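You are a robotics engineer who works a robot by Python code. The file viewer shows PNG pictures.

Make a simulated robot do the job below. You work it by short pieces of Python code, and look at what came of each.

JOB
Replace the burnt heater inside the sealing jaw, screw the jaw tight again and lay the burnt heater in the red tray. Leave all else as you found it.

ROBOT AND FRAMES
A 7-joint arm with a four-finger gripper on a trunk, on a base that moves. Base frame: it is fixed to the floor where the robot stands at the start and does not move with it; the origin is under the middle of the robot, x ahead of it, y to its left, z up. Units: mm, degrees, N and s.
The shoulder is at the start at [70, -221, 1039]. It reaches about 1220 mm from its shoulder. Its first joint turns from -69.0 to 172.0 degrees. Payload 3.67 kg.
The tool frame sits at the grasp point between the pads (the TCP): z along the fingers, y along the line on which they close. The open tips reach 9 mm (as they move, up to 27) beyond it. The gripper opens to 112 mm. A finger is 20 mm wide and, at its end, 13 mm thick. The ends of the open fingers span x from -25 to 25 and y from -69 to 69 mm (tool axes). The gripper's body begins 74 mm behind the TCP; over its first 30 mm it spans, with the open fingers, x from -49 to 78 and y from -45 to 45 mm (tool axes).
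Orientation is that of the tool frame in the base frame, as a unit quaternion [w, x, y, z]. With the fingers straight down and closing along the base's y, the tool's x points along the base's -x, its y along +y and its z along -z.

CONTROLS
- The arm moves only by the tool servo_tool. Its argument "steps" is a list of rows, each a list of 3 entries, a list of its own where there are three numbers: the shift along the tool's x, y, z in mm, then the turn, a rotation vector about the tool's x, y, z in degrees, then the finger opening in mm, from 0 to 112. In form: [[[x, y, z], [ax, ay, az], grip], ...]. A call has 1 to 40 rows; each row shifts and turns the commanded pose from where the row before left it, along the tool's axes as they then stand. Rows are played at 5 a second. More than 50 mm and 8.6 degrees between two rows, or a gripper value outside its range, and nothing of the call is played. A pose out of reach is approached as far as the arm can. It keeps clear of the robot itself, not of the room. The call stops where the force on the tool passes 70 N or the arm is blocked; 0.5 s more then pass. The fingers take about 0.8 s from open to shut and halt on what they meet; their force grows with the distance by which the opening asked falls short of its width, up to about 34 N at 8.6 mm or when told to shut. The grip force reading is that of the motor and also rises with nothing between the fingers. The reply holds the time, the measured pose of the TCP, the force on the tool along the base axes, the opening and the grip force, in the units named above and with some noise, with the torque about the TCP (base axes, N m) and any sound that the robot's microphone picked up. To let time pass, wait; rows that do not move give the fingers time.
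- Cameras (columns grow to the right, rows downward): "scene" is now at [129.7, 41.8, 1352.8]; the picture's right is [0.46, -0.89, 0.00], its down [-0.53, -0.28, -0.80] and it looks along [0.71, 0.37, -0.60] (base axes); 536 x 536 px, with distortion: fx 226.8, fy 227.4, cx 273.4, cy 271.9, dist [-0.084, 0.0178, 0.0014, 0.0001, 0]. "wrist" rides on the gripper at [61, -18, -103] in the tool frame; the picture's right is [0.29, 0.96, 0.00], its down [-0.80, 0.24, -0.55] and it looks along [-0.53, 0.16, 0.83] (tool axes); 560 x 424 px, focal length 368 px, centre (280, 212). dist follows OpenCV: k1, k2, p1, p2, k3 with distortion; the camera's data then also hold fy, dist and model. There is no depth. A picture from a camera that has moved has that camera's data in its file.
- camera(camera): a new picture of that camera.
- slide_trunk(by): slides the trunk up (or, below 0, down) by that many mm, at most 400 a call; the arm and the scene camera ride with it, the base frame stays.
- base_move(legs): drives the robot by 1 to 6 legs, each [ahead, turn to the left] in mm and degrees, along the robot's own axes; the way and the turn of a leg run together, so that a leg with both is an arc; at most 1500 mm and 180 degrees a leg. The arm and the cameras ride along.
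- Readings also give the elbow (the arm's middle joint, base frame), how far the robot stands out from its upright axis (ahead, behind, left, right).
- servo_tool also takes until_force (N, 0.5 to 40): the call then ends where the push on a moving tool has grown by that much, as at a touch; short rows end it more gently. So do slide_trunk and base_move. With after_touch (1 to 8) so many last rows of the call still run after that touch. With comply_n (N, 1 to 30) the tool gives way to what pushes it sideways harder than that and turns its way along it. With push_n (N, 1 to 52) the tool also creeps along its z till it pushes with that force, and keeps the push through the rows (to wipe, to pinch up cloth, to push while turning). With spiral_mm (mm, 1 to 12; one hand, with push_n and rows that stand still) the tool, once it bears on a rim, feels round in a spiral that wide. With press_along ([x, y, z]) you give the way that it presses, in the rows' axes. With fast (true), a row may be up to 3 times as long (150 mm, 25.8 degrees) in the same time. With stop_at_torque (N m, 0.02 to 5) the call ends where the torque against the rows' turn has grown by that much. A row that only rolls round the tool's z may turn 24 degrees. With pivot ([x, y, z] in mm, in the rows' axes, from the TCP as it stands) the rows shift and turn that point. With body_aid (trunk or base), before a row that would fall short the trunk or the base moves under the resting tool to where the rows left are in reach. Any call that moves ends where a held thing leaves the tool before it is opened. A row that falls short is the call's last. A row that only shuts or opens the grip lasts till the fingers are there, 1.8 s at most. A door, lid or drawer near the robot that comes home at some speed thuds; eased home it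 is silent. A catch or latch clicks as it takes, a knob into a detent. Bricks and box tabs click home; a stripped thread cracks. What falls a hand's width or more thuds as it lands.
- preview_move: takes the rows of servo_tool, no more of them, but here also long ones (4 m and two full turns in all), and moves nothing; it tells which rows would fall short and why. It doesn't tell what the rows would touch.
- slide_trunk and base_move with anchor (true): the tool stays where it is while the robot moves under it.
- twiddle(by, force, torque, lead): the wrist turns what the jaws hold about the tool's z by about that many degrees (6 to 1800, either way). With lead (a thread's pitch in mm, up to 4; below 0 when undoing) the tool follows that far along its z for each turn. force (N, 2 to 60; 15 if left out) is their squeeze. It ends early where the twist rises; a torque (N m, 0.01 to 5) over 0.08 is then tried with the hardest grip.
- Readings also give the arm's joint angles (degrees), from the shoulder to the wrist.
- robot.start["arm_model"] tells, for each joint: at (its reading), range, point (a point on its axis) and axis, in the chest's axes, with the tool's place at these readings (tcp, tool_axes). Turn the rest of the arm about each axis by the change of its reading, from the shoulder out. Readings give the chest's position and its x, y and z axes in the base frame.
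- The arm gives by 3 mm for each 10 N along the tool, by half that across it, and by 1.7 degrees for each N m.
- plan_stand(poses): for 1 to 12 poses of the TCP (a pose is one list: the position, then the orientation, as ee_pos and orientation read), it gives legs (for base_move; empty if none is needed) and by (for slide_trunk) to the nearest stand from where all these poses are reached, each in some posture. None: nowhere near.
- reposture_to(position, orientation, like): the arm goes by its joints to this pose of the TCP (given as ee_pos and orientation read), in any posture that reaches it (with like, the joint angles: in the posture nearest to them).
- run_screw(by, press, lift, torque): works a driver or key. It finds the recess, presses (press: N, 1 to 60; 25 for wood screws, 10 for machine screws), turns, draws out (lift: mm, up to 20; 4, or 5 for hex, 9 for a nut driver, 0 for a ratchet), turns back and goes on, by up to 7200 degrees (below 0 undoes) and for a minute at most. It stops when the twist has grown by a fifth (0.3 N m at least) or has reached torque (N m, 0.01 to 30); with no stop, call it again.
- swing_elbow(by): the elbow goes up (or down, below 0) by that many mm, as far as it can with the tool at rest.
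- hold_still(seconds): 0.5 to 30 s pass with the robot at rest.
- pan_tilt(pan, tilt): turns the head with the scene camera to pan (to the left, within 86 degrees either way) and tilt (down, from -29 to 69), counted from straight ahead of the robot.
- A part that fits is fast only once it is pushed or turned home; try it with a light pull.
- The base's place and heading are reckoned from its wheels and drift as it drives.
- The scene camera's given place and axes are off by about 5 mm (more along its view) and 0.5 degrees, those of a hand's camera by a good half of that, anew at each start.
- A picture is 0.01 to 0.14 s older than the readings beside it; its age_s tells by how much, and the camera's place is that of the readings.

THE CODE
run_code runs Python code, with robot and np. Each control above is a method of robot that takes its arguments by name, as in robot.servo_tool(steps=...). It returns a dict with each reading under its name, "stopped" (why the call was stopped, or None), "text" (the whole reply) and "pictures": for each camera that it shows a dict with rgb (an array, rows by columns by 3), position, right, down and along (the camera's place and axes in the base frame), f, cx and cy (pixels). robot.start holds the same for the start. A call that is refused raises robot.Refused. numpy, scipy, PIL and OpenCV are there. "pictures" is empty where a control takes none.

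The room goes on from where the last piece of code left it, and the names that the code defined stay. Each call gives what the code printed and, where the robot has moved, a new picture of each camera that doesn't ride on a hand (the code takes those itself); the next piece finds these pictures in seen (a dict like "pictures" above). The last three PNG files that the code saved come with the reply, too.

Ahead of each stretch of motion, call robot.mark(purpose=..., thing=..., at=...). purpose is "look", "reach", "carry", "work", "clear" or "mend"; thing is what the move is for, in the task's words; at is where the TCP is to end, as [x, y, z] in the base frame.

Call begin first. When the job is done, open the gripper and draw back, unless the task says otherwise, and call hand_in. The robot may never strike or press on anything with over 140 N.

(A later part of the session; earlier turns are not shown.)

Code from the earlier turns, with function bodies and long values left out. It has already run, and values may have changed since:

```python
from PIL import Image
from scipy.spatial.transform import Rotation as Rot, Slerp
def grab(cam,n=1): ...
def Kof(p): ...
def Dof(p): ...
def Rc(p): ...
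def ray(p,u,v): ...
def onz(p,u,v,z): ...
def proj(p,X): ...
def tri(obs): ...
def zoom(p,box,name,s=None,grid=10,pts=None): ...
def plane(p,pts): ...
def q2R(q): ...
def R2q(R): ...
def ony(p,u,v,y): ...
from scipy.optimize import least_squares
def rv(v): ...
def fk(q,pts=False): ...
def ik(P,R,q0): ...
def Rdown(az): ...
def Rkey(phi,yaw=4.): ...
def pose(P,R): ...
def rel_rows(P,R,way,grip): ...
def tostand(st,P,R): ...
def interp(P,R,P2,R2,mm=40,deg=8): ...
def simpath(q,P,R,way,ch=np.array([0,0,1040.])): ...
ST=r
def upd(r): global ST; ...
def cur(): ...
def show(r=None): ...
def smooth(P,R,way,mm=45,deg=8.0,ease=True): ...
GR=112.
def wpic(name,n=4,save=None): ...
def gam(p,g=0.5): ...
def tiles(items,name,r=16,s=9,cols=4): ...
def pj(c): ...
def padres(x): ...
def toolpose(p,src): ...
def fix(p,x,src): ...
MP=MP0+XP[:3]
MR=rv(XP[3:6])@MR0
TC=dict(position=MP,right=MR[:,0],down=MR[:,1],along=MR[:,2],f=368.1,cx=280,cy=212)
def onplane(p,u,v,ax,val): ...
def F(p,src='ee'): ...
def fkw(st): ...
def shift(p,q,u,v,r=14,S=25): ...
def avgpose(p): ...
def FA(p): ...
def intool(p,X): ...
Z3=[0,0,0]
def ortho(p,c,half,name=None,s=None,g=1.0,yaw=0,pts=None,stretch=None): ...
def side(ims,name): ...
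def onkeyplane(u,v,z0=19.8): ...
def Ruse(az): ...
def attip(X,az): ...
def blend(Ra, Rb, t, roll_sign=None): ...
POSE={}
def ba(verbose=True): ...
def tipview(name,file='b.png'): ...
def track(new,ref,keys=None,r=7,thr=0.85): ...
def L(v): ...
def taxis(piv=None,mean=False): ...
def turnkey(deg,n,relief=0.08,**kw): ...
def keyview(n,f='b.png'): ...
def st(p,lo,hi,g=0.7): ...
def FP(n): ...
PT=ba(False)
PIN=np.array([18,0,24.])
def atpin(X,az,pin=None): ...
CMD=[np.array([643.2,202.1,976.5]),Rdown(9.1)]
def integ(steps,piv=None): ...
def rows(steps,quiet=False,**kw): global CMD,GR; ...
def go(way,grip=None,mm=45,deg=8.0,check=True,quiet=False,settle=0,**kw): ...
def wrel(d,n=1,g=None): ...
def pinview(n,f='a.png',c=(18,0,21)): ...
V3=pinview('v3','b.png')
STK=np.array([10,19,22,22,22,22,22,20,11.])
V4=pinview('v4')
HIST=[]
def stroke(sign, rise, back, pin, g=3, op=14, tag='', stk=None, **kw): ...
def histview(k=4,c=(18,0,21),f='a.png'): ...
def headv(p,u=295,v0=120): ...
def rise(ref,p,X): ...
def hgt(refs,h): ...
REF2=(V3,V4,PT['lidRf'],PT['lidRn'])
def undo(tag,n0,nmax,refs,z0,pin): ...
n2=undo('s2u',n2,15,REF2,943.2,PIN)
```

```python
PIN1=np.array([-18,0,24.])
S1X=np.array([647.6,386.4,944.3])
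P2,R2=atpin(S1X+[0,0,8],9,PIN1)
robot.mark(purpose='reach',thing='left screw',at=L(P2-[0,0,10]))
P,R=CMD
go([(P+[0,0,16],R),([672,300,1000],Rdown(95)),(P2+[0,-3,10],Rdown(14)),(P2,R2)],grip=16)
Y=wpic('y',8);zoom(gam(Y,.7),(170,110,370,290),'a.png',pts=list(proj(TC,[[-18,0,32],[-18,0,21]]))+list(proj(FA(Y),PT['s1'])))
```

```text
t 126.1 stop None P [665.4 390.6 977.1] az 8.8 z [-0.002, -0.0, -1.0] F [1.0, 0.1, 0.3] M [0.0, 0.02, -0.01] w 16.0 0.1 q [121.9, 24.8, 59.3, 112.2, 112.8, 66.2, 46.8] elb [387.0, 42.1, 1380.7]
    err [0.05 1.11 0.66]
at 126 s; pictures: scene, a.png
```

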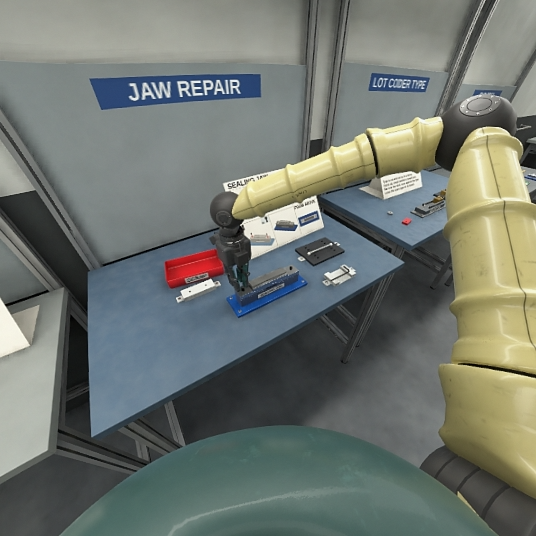

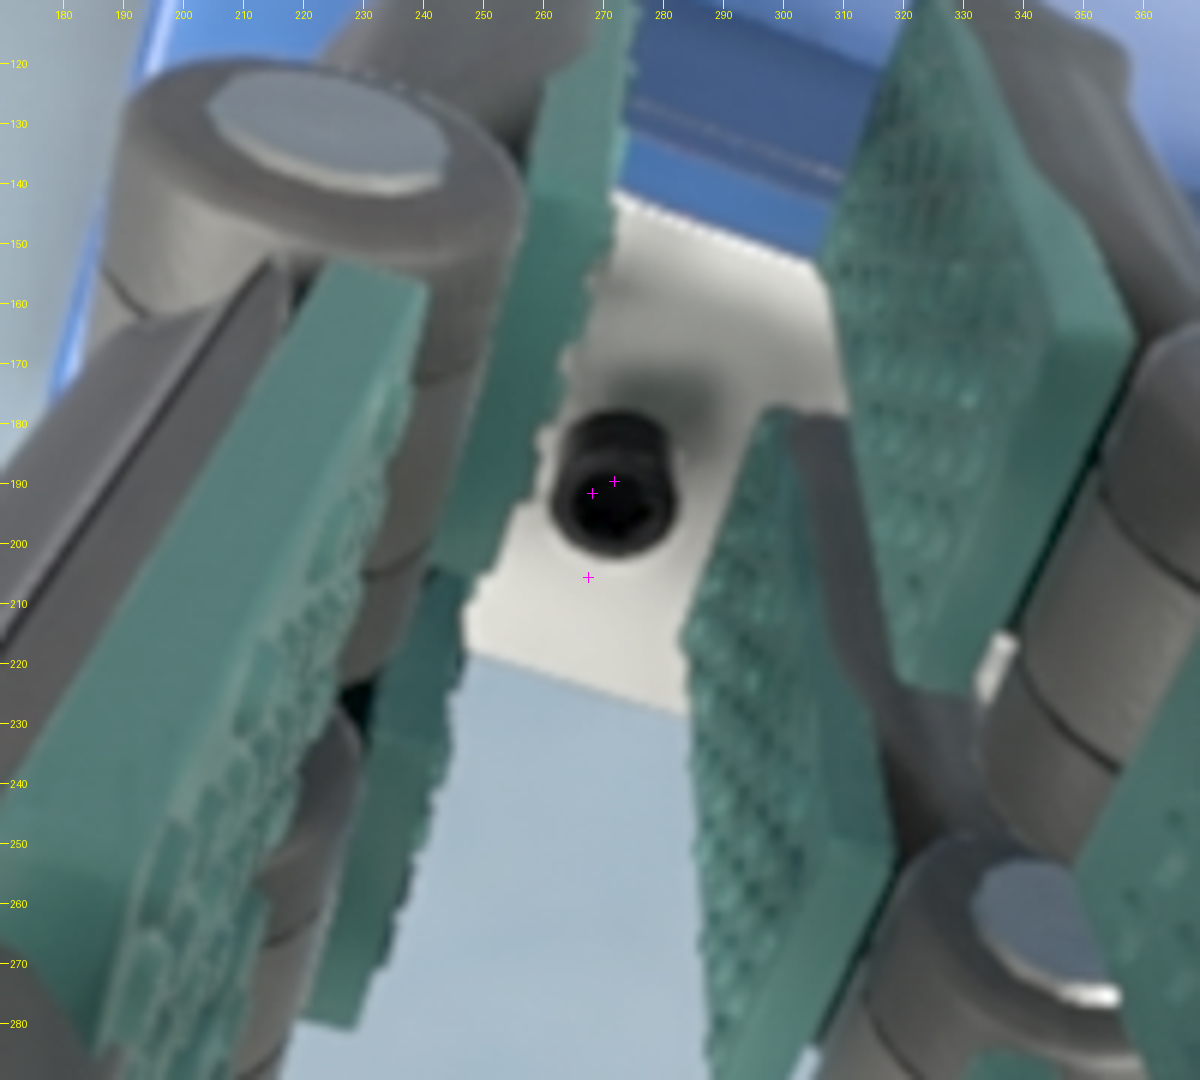

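```python
x=onplane(TC,271.8,193.3,2,32.6);print(x,cur()[0]+cur()[1]@x)
tgt=atpin([647.3,386.2,942.8],9,PIN1)[0]
rows(wrel(tgt-CMD[0],3),until_force=4)
robot.mark(purpose='work',thing='left screw, running it out',at=L(atpin([647.3,386.2,947],179,PIN1)[0]))
rows([[Z3,Z3,3]])
Y3=pinview('y3','a.png',(-18,0,21))
if ST['width']>8 and np.linalg.norm(ST['wrist_force'])<10:
    rows([[[0,0,-0.08],[0,0,-a],3] for a in STK],pivot=L(PIN1),fast=True)
    Y4=wpic('y4');print(taxis(PIN1))
    side([Image.fromarray(p['rgb'][:300,140:440]).resize((600,600),Image.BICUBIC) for p in (Y3,Y4)],'b.png')
```

```text
[-18.63   1.73  32.6 ] [647.19 386.03 944.54]
t 127.0 stop None P [665.4 390.4 966.5] az 8.9 z [-0.004, -0.0, -1.0] F [0.0, -0.1, -0.6] M [-0.01, 0.02, 0.0] w 16.0 0.0 q [121.3, 24.7, 58.8, 112.3, 112.1, 65.6, 46.9] elb [392.3, 40.4, 1376.7]
    err [ 0.26  1.1  -0.28]
t 127.6 stop None P [666.1 389.4 965.4] az 8.9 z [-0.004, -0.002, -1.0] F [-0.4, -2.5, 0.9] M [-0.06, 0.0, 0.03] w 10.0 22.3 q [121.3, 24.7, 58.8, 112.2, 112.0, 65.6, 46.9] elb [392.3, 40.4, 1376.7]
    err [ 0.75  0.01 -1.05]
    {'mean force': [-0.47, -0.86, -0.08]}
t 129.8 stop None P [628.3 386.3 968.5] az 179.1 z [-0.002, 0.0, -1.0] F [-4.9, -1.8, 0.0] M [0.0, 0.11, -0.04] w 9.0 19.7 q [109.4, 32.2, 74.0, 117.5, 102.4, 78.0, -116.3] elb [386.5, -13.8, 1283.0]
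    err [-1.16 -0.55  1.02]
[ 0.04 -0.01 -0.01]
at 130 s; pictures: scene, a.png, b.png
```

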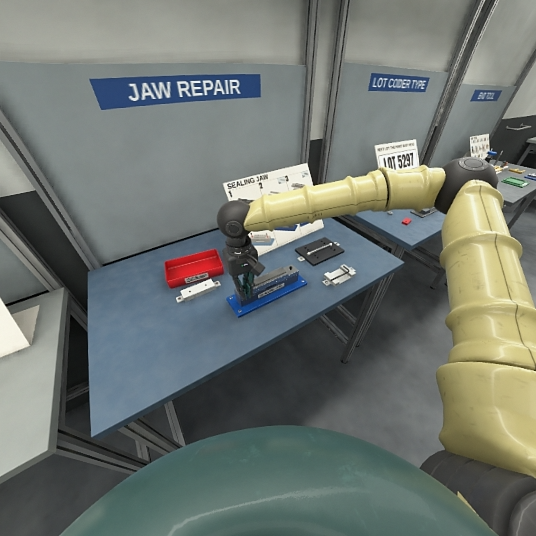

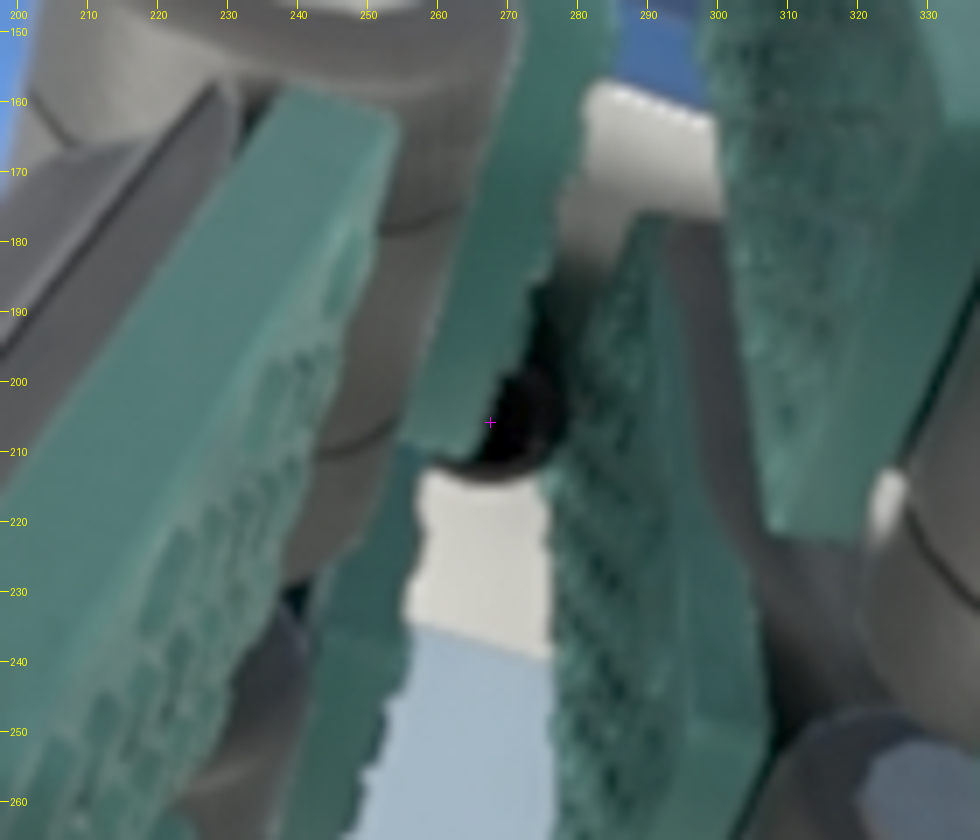

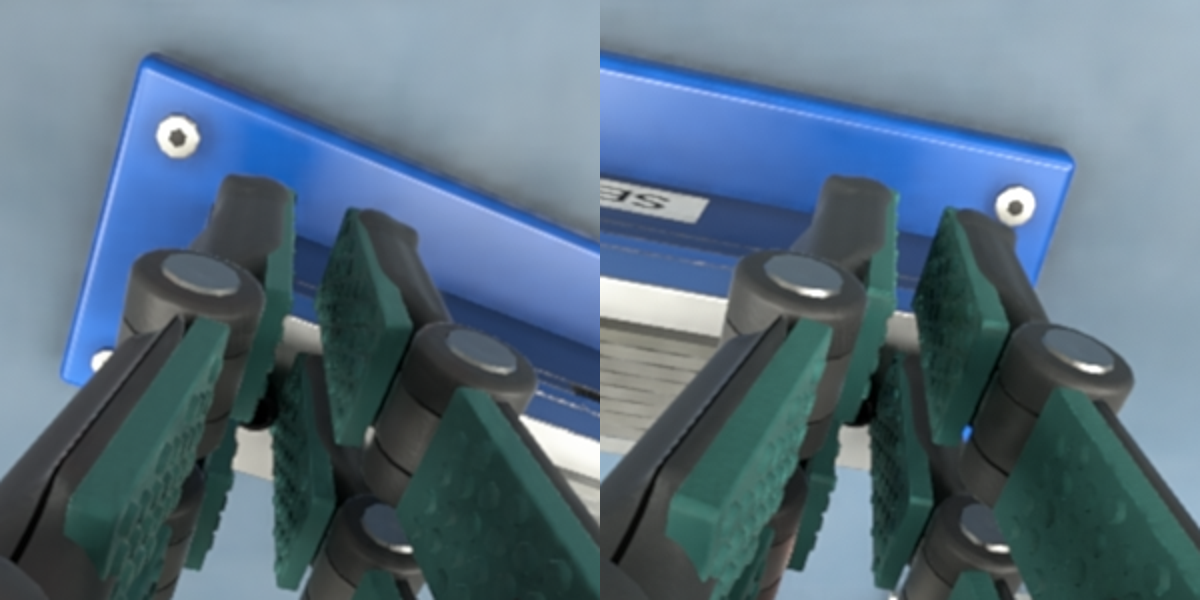

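```python
def strip(p,u=267):
    g=p['rgb'][:,u-1:u+2,0].astype(float).mean(1);v=np.arange(200,255);d=g[v+1]-g[v]
    def pk(d,i): return v[i]+.5+.5*(d[i-1]-d[i+1])/(d[i-1]-2*d[i]+d[i+1])
    i=d[1:-1].argmax()+1;j=i+d[i:-1].argmin();return pk(d,j)-pk(d,i)
def hgt(refs,h):
    if len(refs)==2: return strip(refs[0])-strip(h[1]),strip(refs[1])-strip(h[2])
    a=rise(refs[0],h[1],refs[2]);b=rise(refs[1],h[2],refs[3]);return a[0]-a[1][1]*0.92,b[0]-b[1][1]*0.92
print(strip(Y3),strip(Y4))
def undo(tag,n0,nmax,refs,z0,pin):
    n=n0
    while n<nmax:
        back=(CMD[0]+CMD[1]@pin)[2]-(z0+0.378*n)
        r=stroke(-1,2.6 if n>=6 else 0.6,float(np.clip(back,-1,3)),pin,tag=tag+str(n+1));n+=1
        if r is None or r['stopped'] or np.linalg.norm(r['wrist_force'])>16 or r['width']<8: break
        a,b=hgt(refs,HIST[-1]);print('     rise px %.1f %.1f'%(a,b))
        if b-a>1.4: break
    return n
n1=undo('s1u',1,10,(Y3,Y4),942.9,PIN1)
histview(c=(-18,0,21))
```

```text
22.32033235581622 20.489848652639353
s1u2 t 135.8 F1 [ 1.2 -3.2  2.8] F2 [0.8, -1.3, 0.1] Tz -0.01 w 9.0 9.0 19.8 pin [646.05 386.61 944.16] cmd [647.32 386.36 943.77] az 179 
     rise px 0.6 0.9
s1u3 t 141.0 F1 [ 0.6 -6.5  0.6] F2 [-0.2, 0.1, 0.9] Tz -0.00 w 9.0 9.0 19.9 pin [647.04 386.19 946.24] cmd [647.31 386.15 944.79] az 179 
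     rise px 1.5 1.7
s1u4 t 146.2 F1 [ 0.9 -1.7  0. ] F2 [1.5, -0.1, 0.9] Tz 0.03 w 9.0 9.0 19.6 pin [646.25 386.02 945.34] cmd [646.99 385.99 944.84] az 179 
     rise px 1.8 2.2
s1u5 t 151.4 F1 [0.6 0.7 0.9] F2 [-4.9, 0.6, -0.7] Tz -0.00 w 9.0 9.0 19.4 pin [647.3  386.19 946.33] cmd [647.19 386.03 945.61] az 179 
     rise px 2.4 2.9
s1u6 t 156.9 F1 [ 0.   1.2 -0.6] F2 [-4.6, -1.3, -0.4] Tz -0.01 w 9.0 9.0 19.9 pin [645.7  387.03 945.  ] cmd [647.18 386.38 945.6 ] az 179 
     rise px 3.2 4.0
s1u7 t 162.6 F1 [ 0.2 -0.2  0. ] F2 [-2.7, -2.0, -3.4] Tz -0.01 w 9.0 9.0 19.5 pin [646.9  385.77 947.46] cmd [647.02 386.27 948.16] az 179 
     rise px 4.0 4.2
s1u8 t 168.2 F1 [ 0.8  0.3 -0.9] F2 [-2.5, 1.7, -4.6] Tz -0.03 w 9.0 9.0 19.9 pin [645.56 385.89 947.89] cmd [646.82 386.04 948.68] az 179 
     rise px 4.6 4.9
s1u9 t 174.1 F1 [ 0.2  1.8 -0.5] F2 [0.5, -0.6, 0.2] Tz -0.01 w 9.5 9.5 21.6 pin [645.8  387.58 948.6 ] cmd [646.46 386.55 948.55] az 179 
     rise px 5.2 7.9
at 174 s; pictures: scene, t.png, a.png
```

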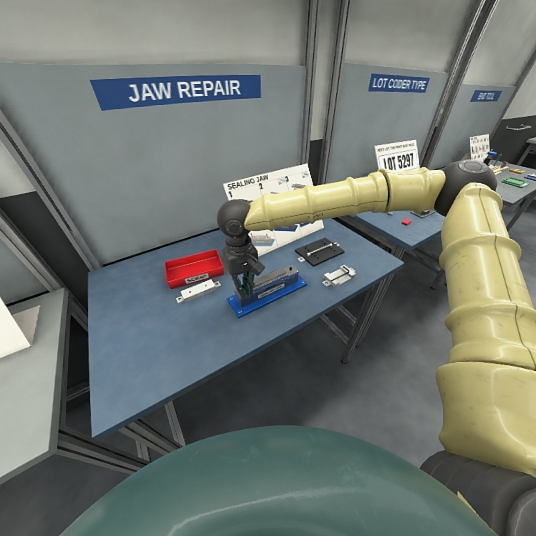

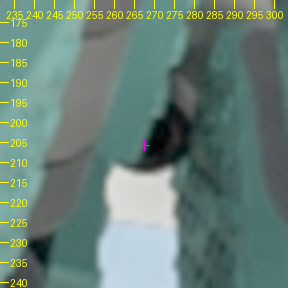

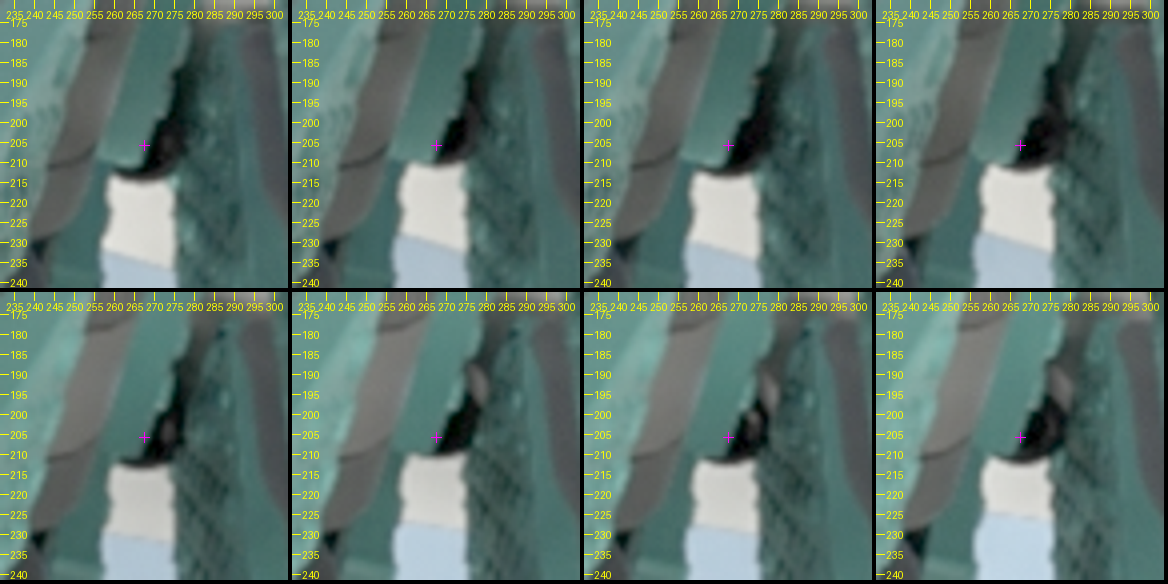

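```python
JC=(PT['s1']+PT['s2'])/2;JY=4.23;RJ=rv([0,0,JY])
def onface(p,u,v,off):
    d=ray(p,u,v);o=p['position'];n=RJ[:,0];X=o+d*((JC-o)@n+off)/(d@n);Y_=RJ.T@(X-JC);return np.array([Y_[0],Y_[1],X[2]])
for uv in [(153,49),(139,43.5),(172,60),(114,29),(127,36),(58,158),(68,165),(81,174),(14,259),(22,268)]: print(uv,onface(FP('m'),*uv,-20))
robot.mark(purpose='clear',thing='left screw, left standing in the cover',at=L(cur()[0]+[0,0,14]))
rows(wrel([0,0,-1.5])+[[Z3,Z3,16]])
P,R=CMD
LG=np.array([654.3,296.5,961.5]);RL=Rdown(94.2)
robot.mark(purpose='reach',thing='cover of the sealing jaw',at=L(LG))
path=smooth(P,R,[(P+[0,0,15],R),([645,335,1000],Rdown(125)),(LG+[0,0,24],RL)])
rows(rel_rows(P,R,path,[16,16]+[64]*(len(path)-2)))
Z1=wpic('z1',6,save='a.png')
```

```text
(153, 49) [-20.    65.39 938.41]
(139, 43.5) [-20.    65.   932.68]
(172, 60) [-20.    64.95 946.46]
(114, 29) [-20.    65.61 921.28]
(127, 36) [-20.    65.44 927.2 ]
(58, 158) [-20.    19.38 921.41]
(68, 165) [-20.    19.29 926.47]
(81, 174) [-20.    19.21 932.88]
(14, 259) [-20.   -20.2  921.46]
(22, 268) [-20.   -20.91 926.28]
t 174.8 stop None P [628.7 386.5 971.1] az 178.9 z [0.0, 0.006, -1.0] F [0.3, 1.3, -0.8] M [0.08, -0.04, 0.04] w 15.5 0.0 q [108.6, 32.4, 75.1, 117.6, 101.9, 78.5, -115.8] elb [383.1, -18.0, 1277.3]
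    err [ 0.17 -0.2  -0.03]
t 177.6 stop None P [655.2 295.2 986.8] az 94.3 z [-0.003, -0.0, -1.0] F [0.4, 0.2, -0.6] M [0.0, 0.0, 0.04] w 63.6 0.1 q [115.4, 37.6, 67.0, 113.3, 106.1, 76.4, -43.4] elb [332.4, -45.6, 1312.8]
    err [ 0.73 -1.03  1.  ]
at 178 s; pictures: scene, a.png
```

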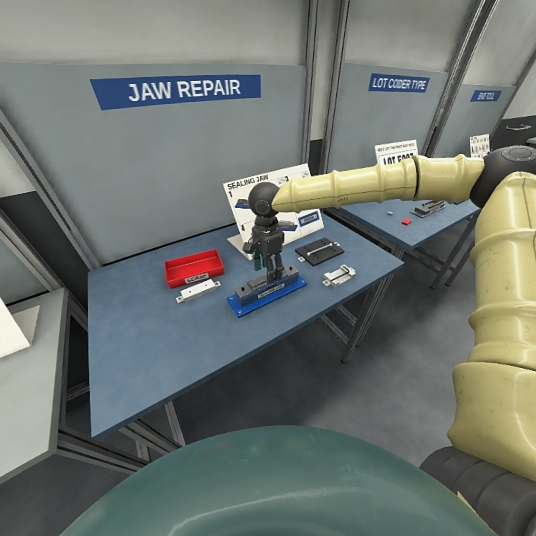

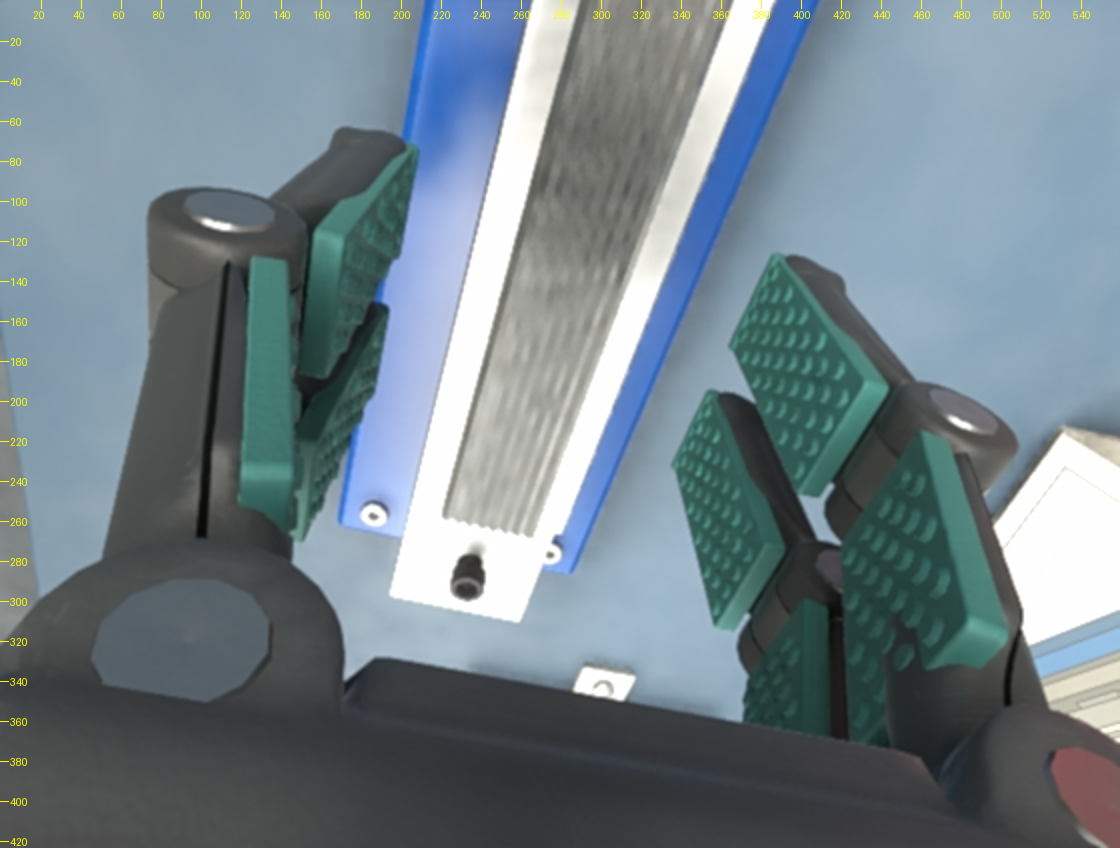

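```python
LG=np.array([654.3,296.5,959.5])
print([RJ.T@(onz(FA(Z1),*uv,938.6)-JC) for uv in [(193.3,297),(259,310.3)]])
rows(wrel((LG-CMD[0])*0.75,2)+wrel((LG-CMD[0])*0.25,1,52)+[[Z3,Z3,52]],quiet=True)
rows([[Z3,Z3,28]])
Z2=wpic('z2',8,save='a.png');LGR=(CMD[0].copy(),CMD[1].copy())
robot.mark(purpose='carry',thing='cover of the sealing jaw',at=[565,330,915])
if 37<ST['width']<43:
    rows(wrel([0,0,12],5),until_force=22)
    Z3p=wpic('z3',8,save='b.png')
```

```text
[array([ -20.87, -109.05,   -5.93]), array([  18.66, -109.02,   -5.93])]
t 179.4 stop None P [653.8 295.8 961.1] az 94.3 z [0.002, -0.004, -1.0] F [0.4, -0.7, 1.1] M [-0.09, -0.26, -0.04] w 39.9 33.9 q [114.0, 37.4, 65.7, 113.9, 103.8, 74.5, -42.6] elb [336.8, -44.3, 1302.0]
    err [-0.36 -0.46  1.01]
    {'mean force': [0.53, -0.18, 0.01]}
t 180.9 stop None P [654.8 296.2 972.7] az 94.3 z [0.0, -0.003, -1.0] F [-0.1, -0.5, -11.8] M [0.0, -0.05, -0.01] w 39.9 33.9 q [114.7, 37.3, 66.1, 113.5, 104.9, 75.2, -43.0] elb [335.4, -44.5, 1305.9]
    err [ 0.51 -0.07 -0.22]
at 181 s; pictures: scene, a.png, b.png
```

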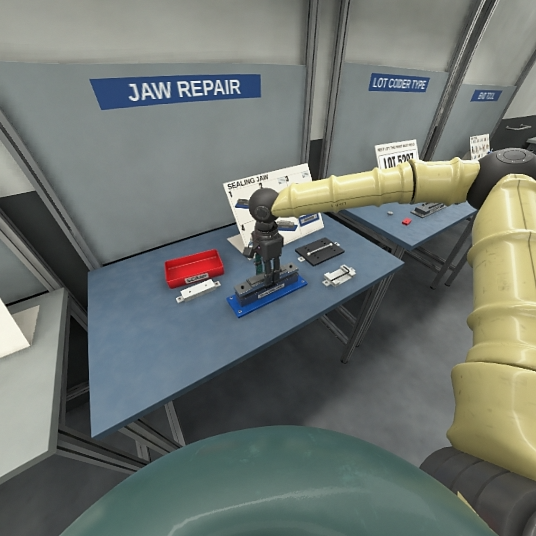

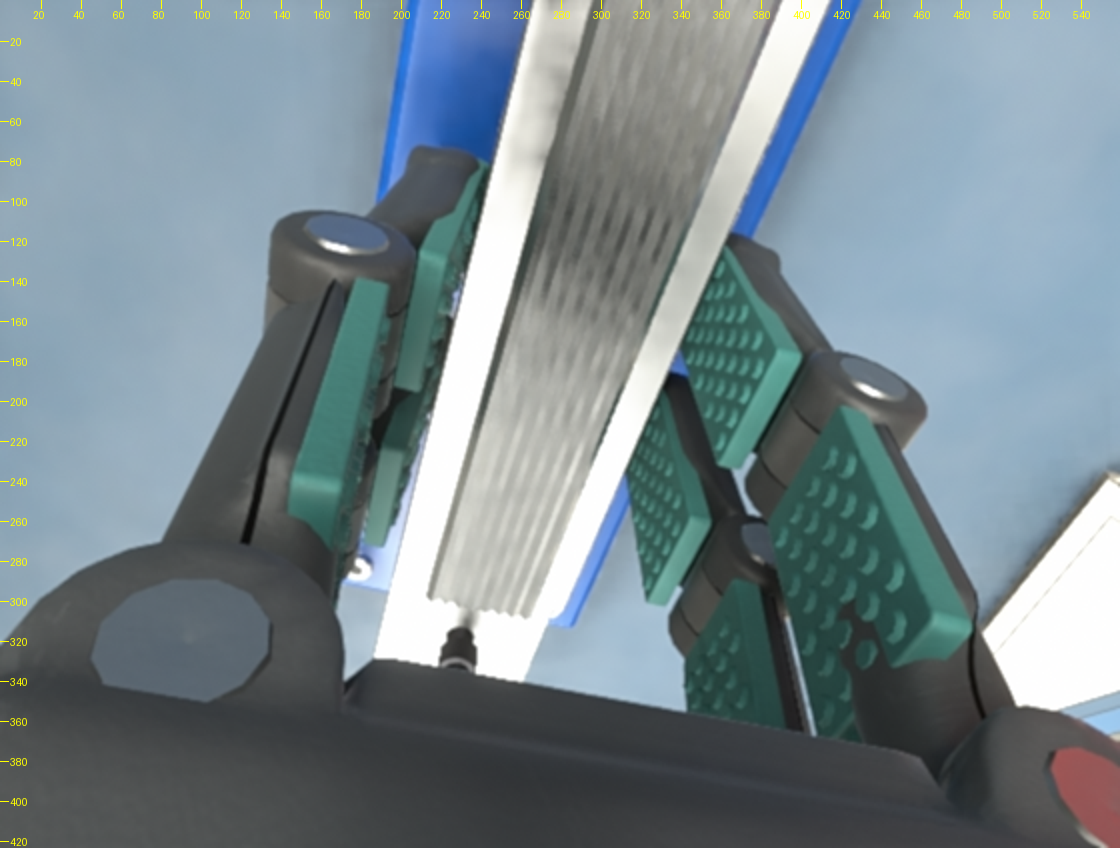

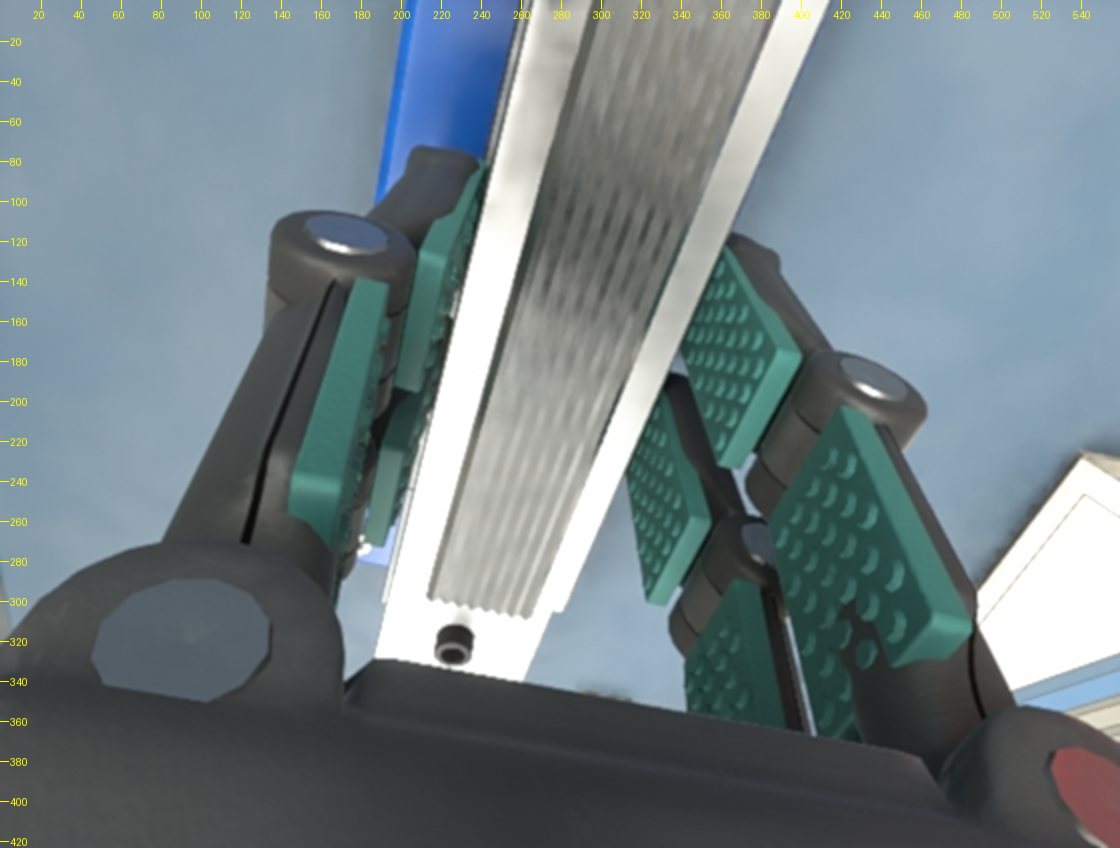

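```python
print([RJ.T@(onz(FP('a'),*uv,880)-JC) for uv in [(200,226),(402,290),(205,110)]])
LP=LG+RJ@[-92,0,0];LP[2]=914.5
P,R=CMD
go([(P+[0,0,14],RL),(LG+RJ@[-55,0,30],RL),(LP+[0,0,45],RL),(LP+[0,0,14],RL)],mm=25)
S5=grab('scene',8);zoom(S5,(215,250,325,335),'b.png')
Z4=wpic('z4',4,save='a.png')
```

```text
[array([-155.72,  108.56,  -64.53]), array([-156.25, -113.89,  -64.53]), array([-46.91, 134.59, -64.53])]
t 182.9 stop None P [564.5 289.8 924.9] az 94.3 z [-0.001, -0.004, -1.0] F [-0.5, -0.5, -11.6] M [0.01, -0.01, 0.01] w 39.9 33.5 q [114.0, 43.8, 63.2, 126.2, 98.4, 72.5, -36.0] elb [290.6, -80.4, 1287.7]
    err [ 1.54  0.05 -3.58]
at 183 s; pictures: scene, b.png, a.png
```

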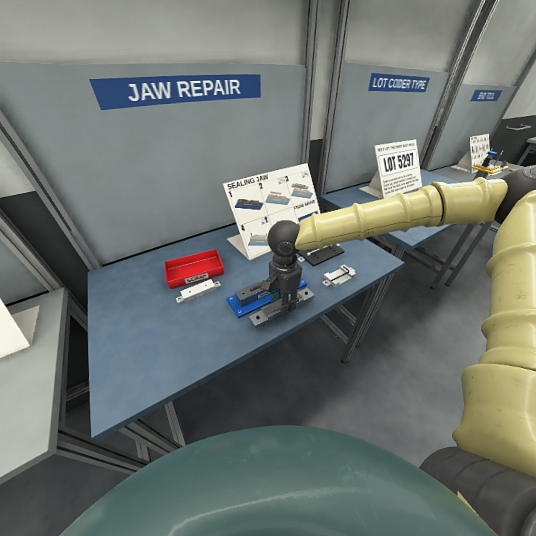

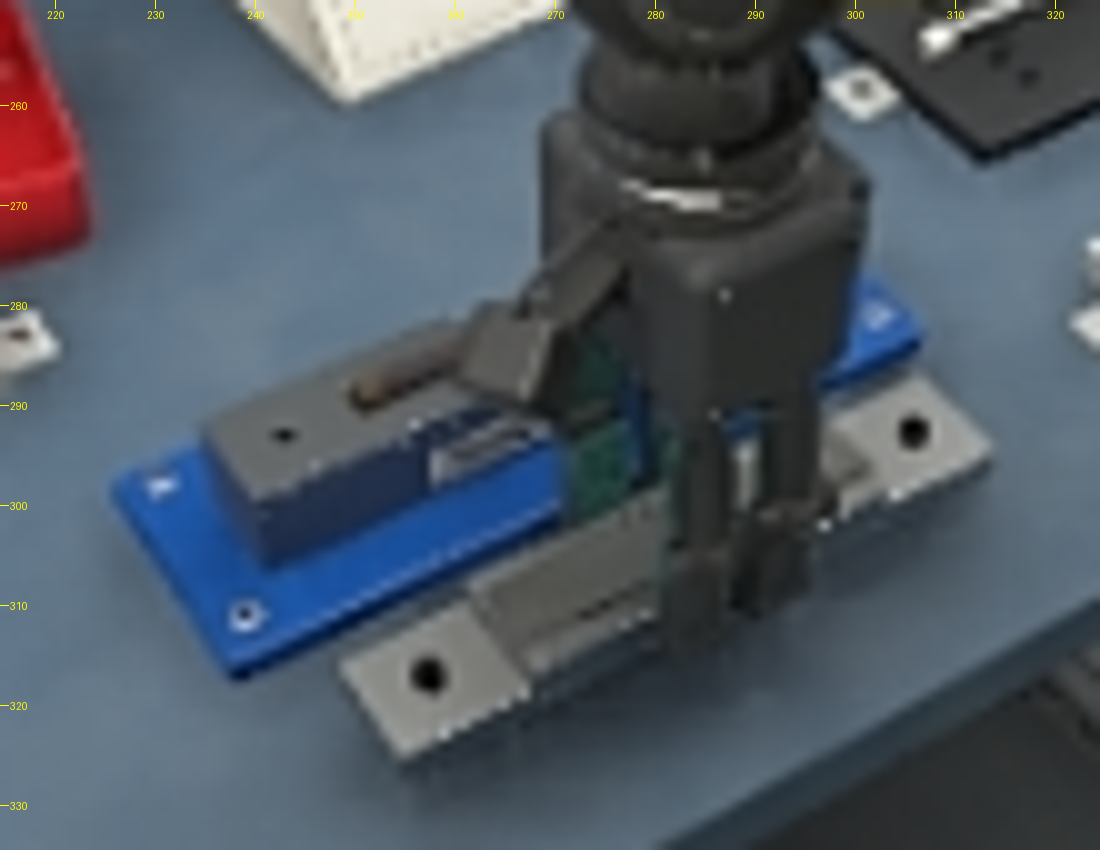

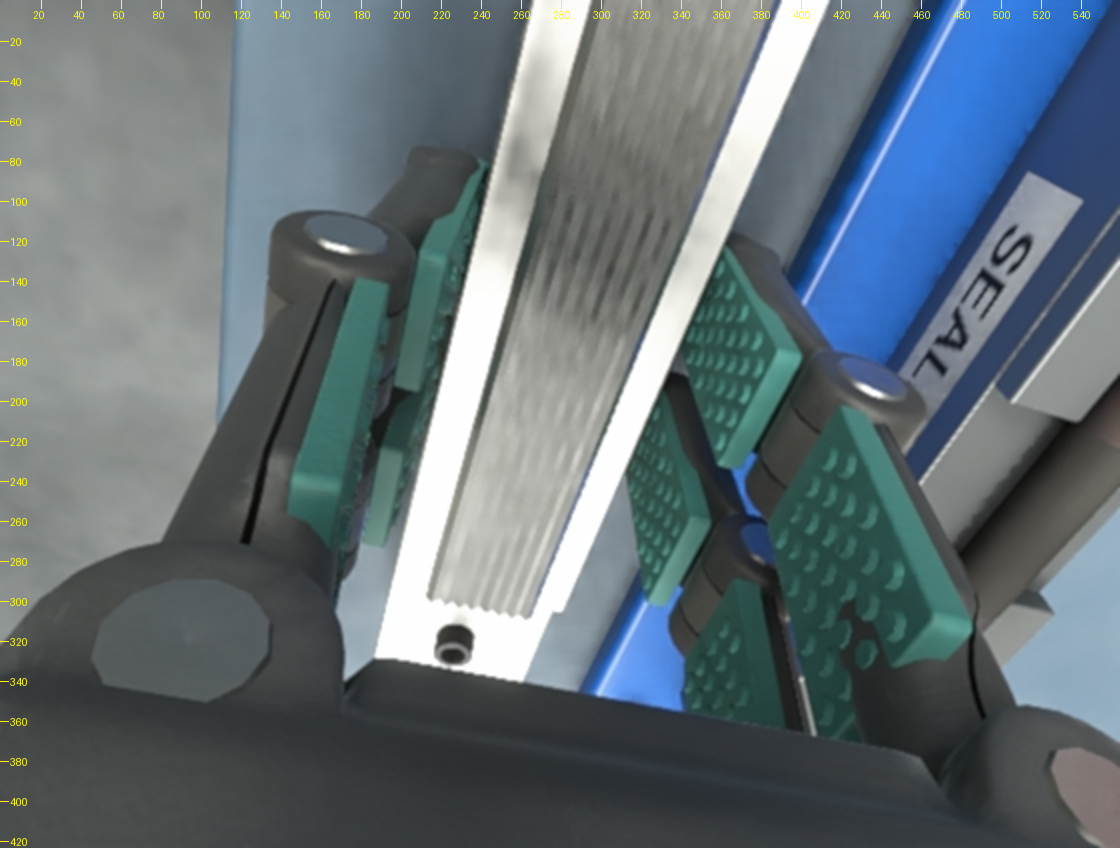

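```python
LOAD=11.7
def rows(steps,quiet=False,**kw):
    global GR,CMD
    steps=[[L(s[0]),L(s[1]),float(s[2])] for s in steps]
    r=upd(robot.servo_tool(steps=steps,**kw));GR=steps[-1][2]
    P,R=cur();Fw=np.array(r['wrist_force'])+[0,0,LOAD];Ft=R.T@Fw;est=P-R@(Ft*[.15,.15,.3])
    if r['stopped'] or 'push_n' in kw or 'comply_n' in kw: CMD=[est,R]
    else:
        Pc,Rc_=integ(steps,kw.get('pivot'))
        CMD=[Pc+0.2*(est-Pc),Rc_@Rot.from_rotvec(0.2*Rot.from_matrix(Rc_.T@R).as_rotvec()).as_matrix()]
    if not quiet: show();print('    err',P-CMD[0])
    ex={k:v for k,v in r.items() if k not in robot.start and not k.startswith(('joints allow','stopped')) and not(quiet and k=='mean force')}
    if ex: print('   ',ex)
    return r
rows(wrel([0,0,-18],9),until_force=9)
Z5=wpic('z5',4,save='a.png')
```

```text
t 185.4 stop stopped in row 9: the force on the tool changed by as much as was asked; the commanded pose now lies on the row's line, as far along as the tool got P [564.9 290.6 911.7] az 94.3 z [0.0, -0.003, -1.0] F [0.7, 0.8, -9.7] M [-0.27, -0.07, -0.02] w 39.9 33.4 q [113.3, 43.7, 62.4, 126.3, 97.2, 71.6, -35.8] elb [297.2, -77.3, 1283.0]
    err [0.1  0.12 0.6 ]
at 185 s; pictures: scene, a.png
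```

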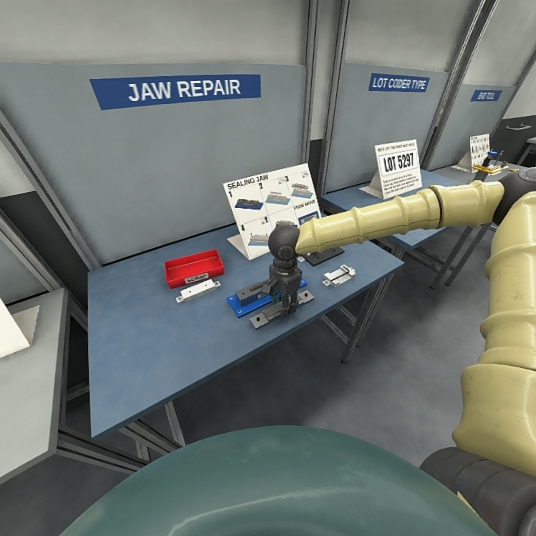

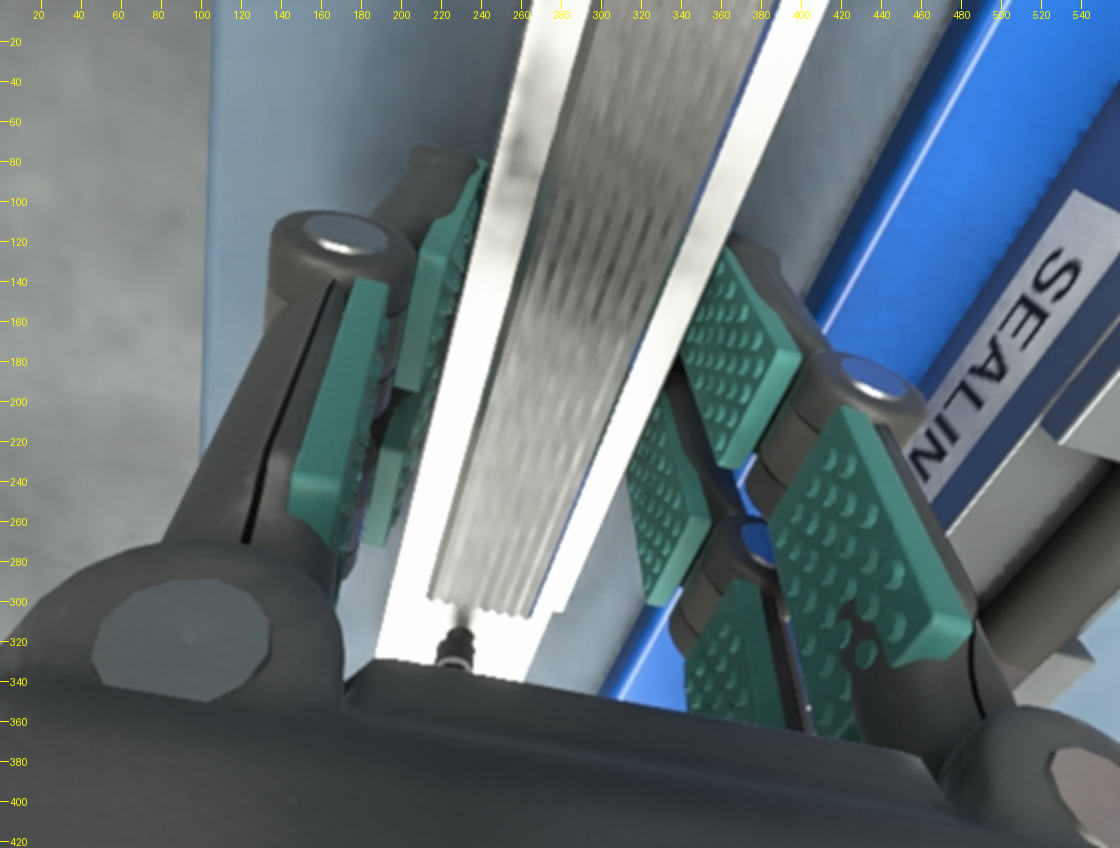

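```python
robot.mark(purpose='clear',thing='cover of the sealing jaw',at=L(cur()[0]+[0,0,50]))
rows(wrel([0,0,-0.8]),quiet=True);LOAD=0
rows([[Z3,Z3,52]])
LPUT=(CMD[0].copy(),CMD[1].copy());Z6=wpic('z6',6)
RH=RL@rv([0,-9,0]);print(RH@[25,0,26],RH@[-25,0,26])
HP=np.array([11,0,24.])   # heater's middle in the tool frame
HC=np.array([654.3,296.5,926.5])
robot.mark(purpose='reach',thing='burnt heater',at=L(HC-RH@HP))
P,R=CMD
go([(P+[0,0,50],R),([610,288,985],RL@rv([0,-5,0])),(HC-RH@HP+[0,0,32],RH)],mm=35)
H1=wpic('h1',8,save='a.png')
```

```text
t 187.1 stop None P [564.9 290.9 912. ] az 94.3 z [0.0, -0.003, -1.0] F [0.3, 1.0, 0.6] M [0.02, -0.01, -0.01] w 51.8 0.0 q [113.3, 43.7, 62.3, 126.3, 97.3, 71.6, -35.8] elb [294.3, -81.7, 1285.1]
    err [0.12 0.34 1.41]
    {'mean force': [-0.02, -0.23, -1.33]}
[ -1.51  20.57 -29.59] [  2.11 -28.68 -21.77]
t 188.8 stop None P [651.6 286.1 985.9] az 94.0 z [0.014, -0.152, -0.988] F [-0.1, -0.4, 0.1] M [-0.01, -0.01, 0.0] w 51.6 0.1 q [117.4, 34.8, 64.4, 114.2, 101.4, 79.9, -39.7] elb [343.3, -23.7, 1333.5]
    err [-2.58 -2.66  1.58]
at 189 s; pictures: scene, a.png
```

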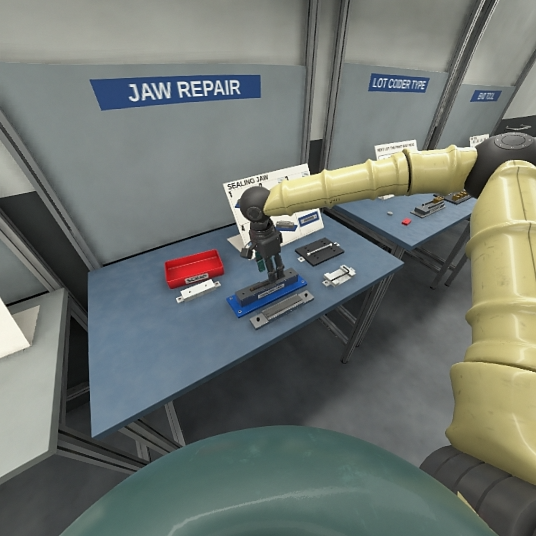

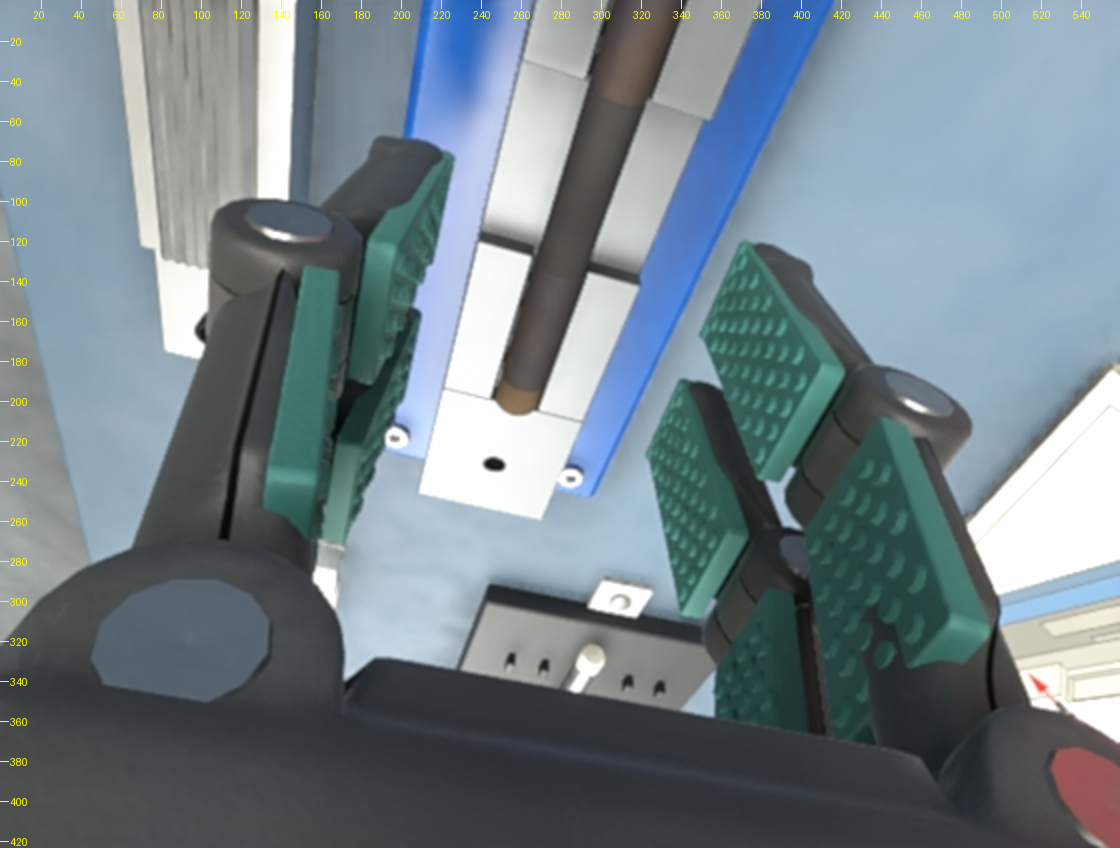

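```python
tiles([(H1,197.5,218.3),(H1,284.5,238),(H1,246,231),(H1,208.3,245.7),(H1,269.5,259),(H1,239,119.5),(H1,318,143),(H1,260.5,29.5),(H1,354.5,60),(H1,258,198),(H1,221,193.5),(H1,290,210)],'a.png')
def pnp(p,obs,name=None,sr=0.1):
    P0_,R0_=avgpose(p)
    def f(x):
        P=P0_+x[:3];R=rv(x[3:])@R0_
        return np.r_[np.concatenate([(pj((R.T@(np.array(X)-P)-MP)@MR)-[u,v])/0.5 for X,u,v in obs]),x/[1,1,1,sr,sr,sr]]
    s=least_squares(f,np.zeros(6));P=P0_+s.x[:3];R=rv(s.x[3:])@R0_
    print('pnp',s.x,'res',(s.fun[:-6]*0.5).round(1))
    if name: POSE[name]=(P,R)
    return P,R
def JW(x,y,z): X=JC+RJ@[x,y,0];X[2]=z;return X
def WJ(X): Y_=RJ.T@(X-JC);Y_[2]=X[2];return Y_
print(WJ(PT['bolt2n']),WJ(PT['bolt2f']))
pnp(H1,[(PT['bolt2n'],197.5,218.3),(PT['bolt2f'],284.5,238),(JW(0,-90,926.6),246,231)],'h1')
for uv in [(246,231),(208.3,245.7),(269.5,259),(239,119.5),(318,143),(260.5,29.5),(354.5,60),(221,193.5),(290,210),(246,199),(267.5,204.5),(264,126),(293,135)]: print(uv,WJ(onz(FP('h1'),*uv,926.6)))
ortho(FP('h1'),JW(0,-35,926.6),(30,80),'b.png',s=8,yaw=JY)
```

```text
[ -32.13 -122.49  893.38] [  32.36 -122.15  894.35]
pnp [ 2.51  0.48  1.16 -0.04 -0.05  0.02] res [-0.5 -0.3  0.4  0.9  0.5 -0.3]
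(246, 231) [ -0.22 -90.33 926.6 ]
(208.3, 245.7) [ -19.73 -110.44  926.6 ]
(269.5, 259) [  19.6  -110.32  926.6 ]
(239, 119.5) [-19.2  -20.13 926.6 ]
(318, 143) [ 19.62 -20.93 926.6 ]
(260.5, 29.5) [-19.11  20.17 926.6 ]
(354.5, 60) [ 20.33  20.04 926.6 ]
(221, 193.5) [-19.47 -66.43 926.6 ]
(290, 210) [ 19.62 -66.21 926.6 ]
(246, 199) [ -5.65 -66.01 926.6 ]
(267.5, 204.5) [  6.59 -66.2  926.6 ]
(264, 126) [ -7.36 -19.91 926.6 ]
(293, 135) [  6.92 -20.38 926.6 ]
at 189 s; pictures: t.png, a.png, b.png
```

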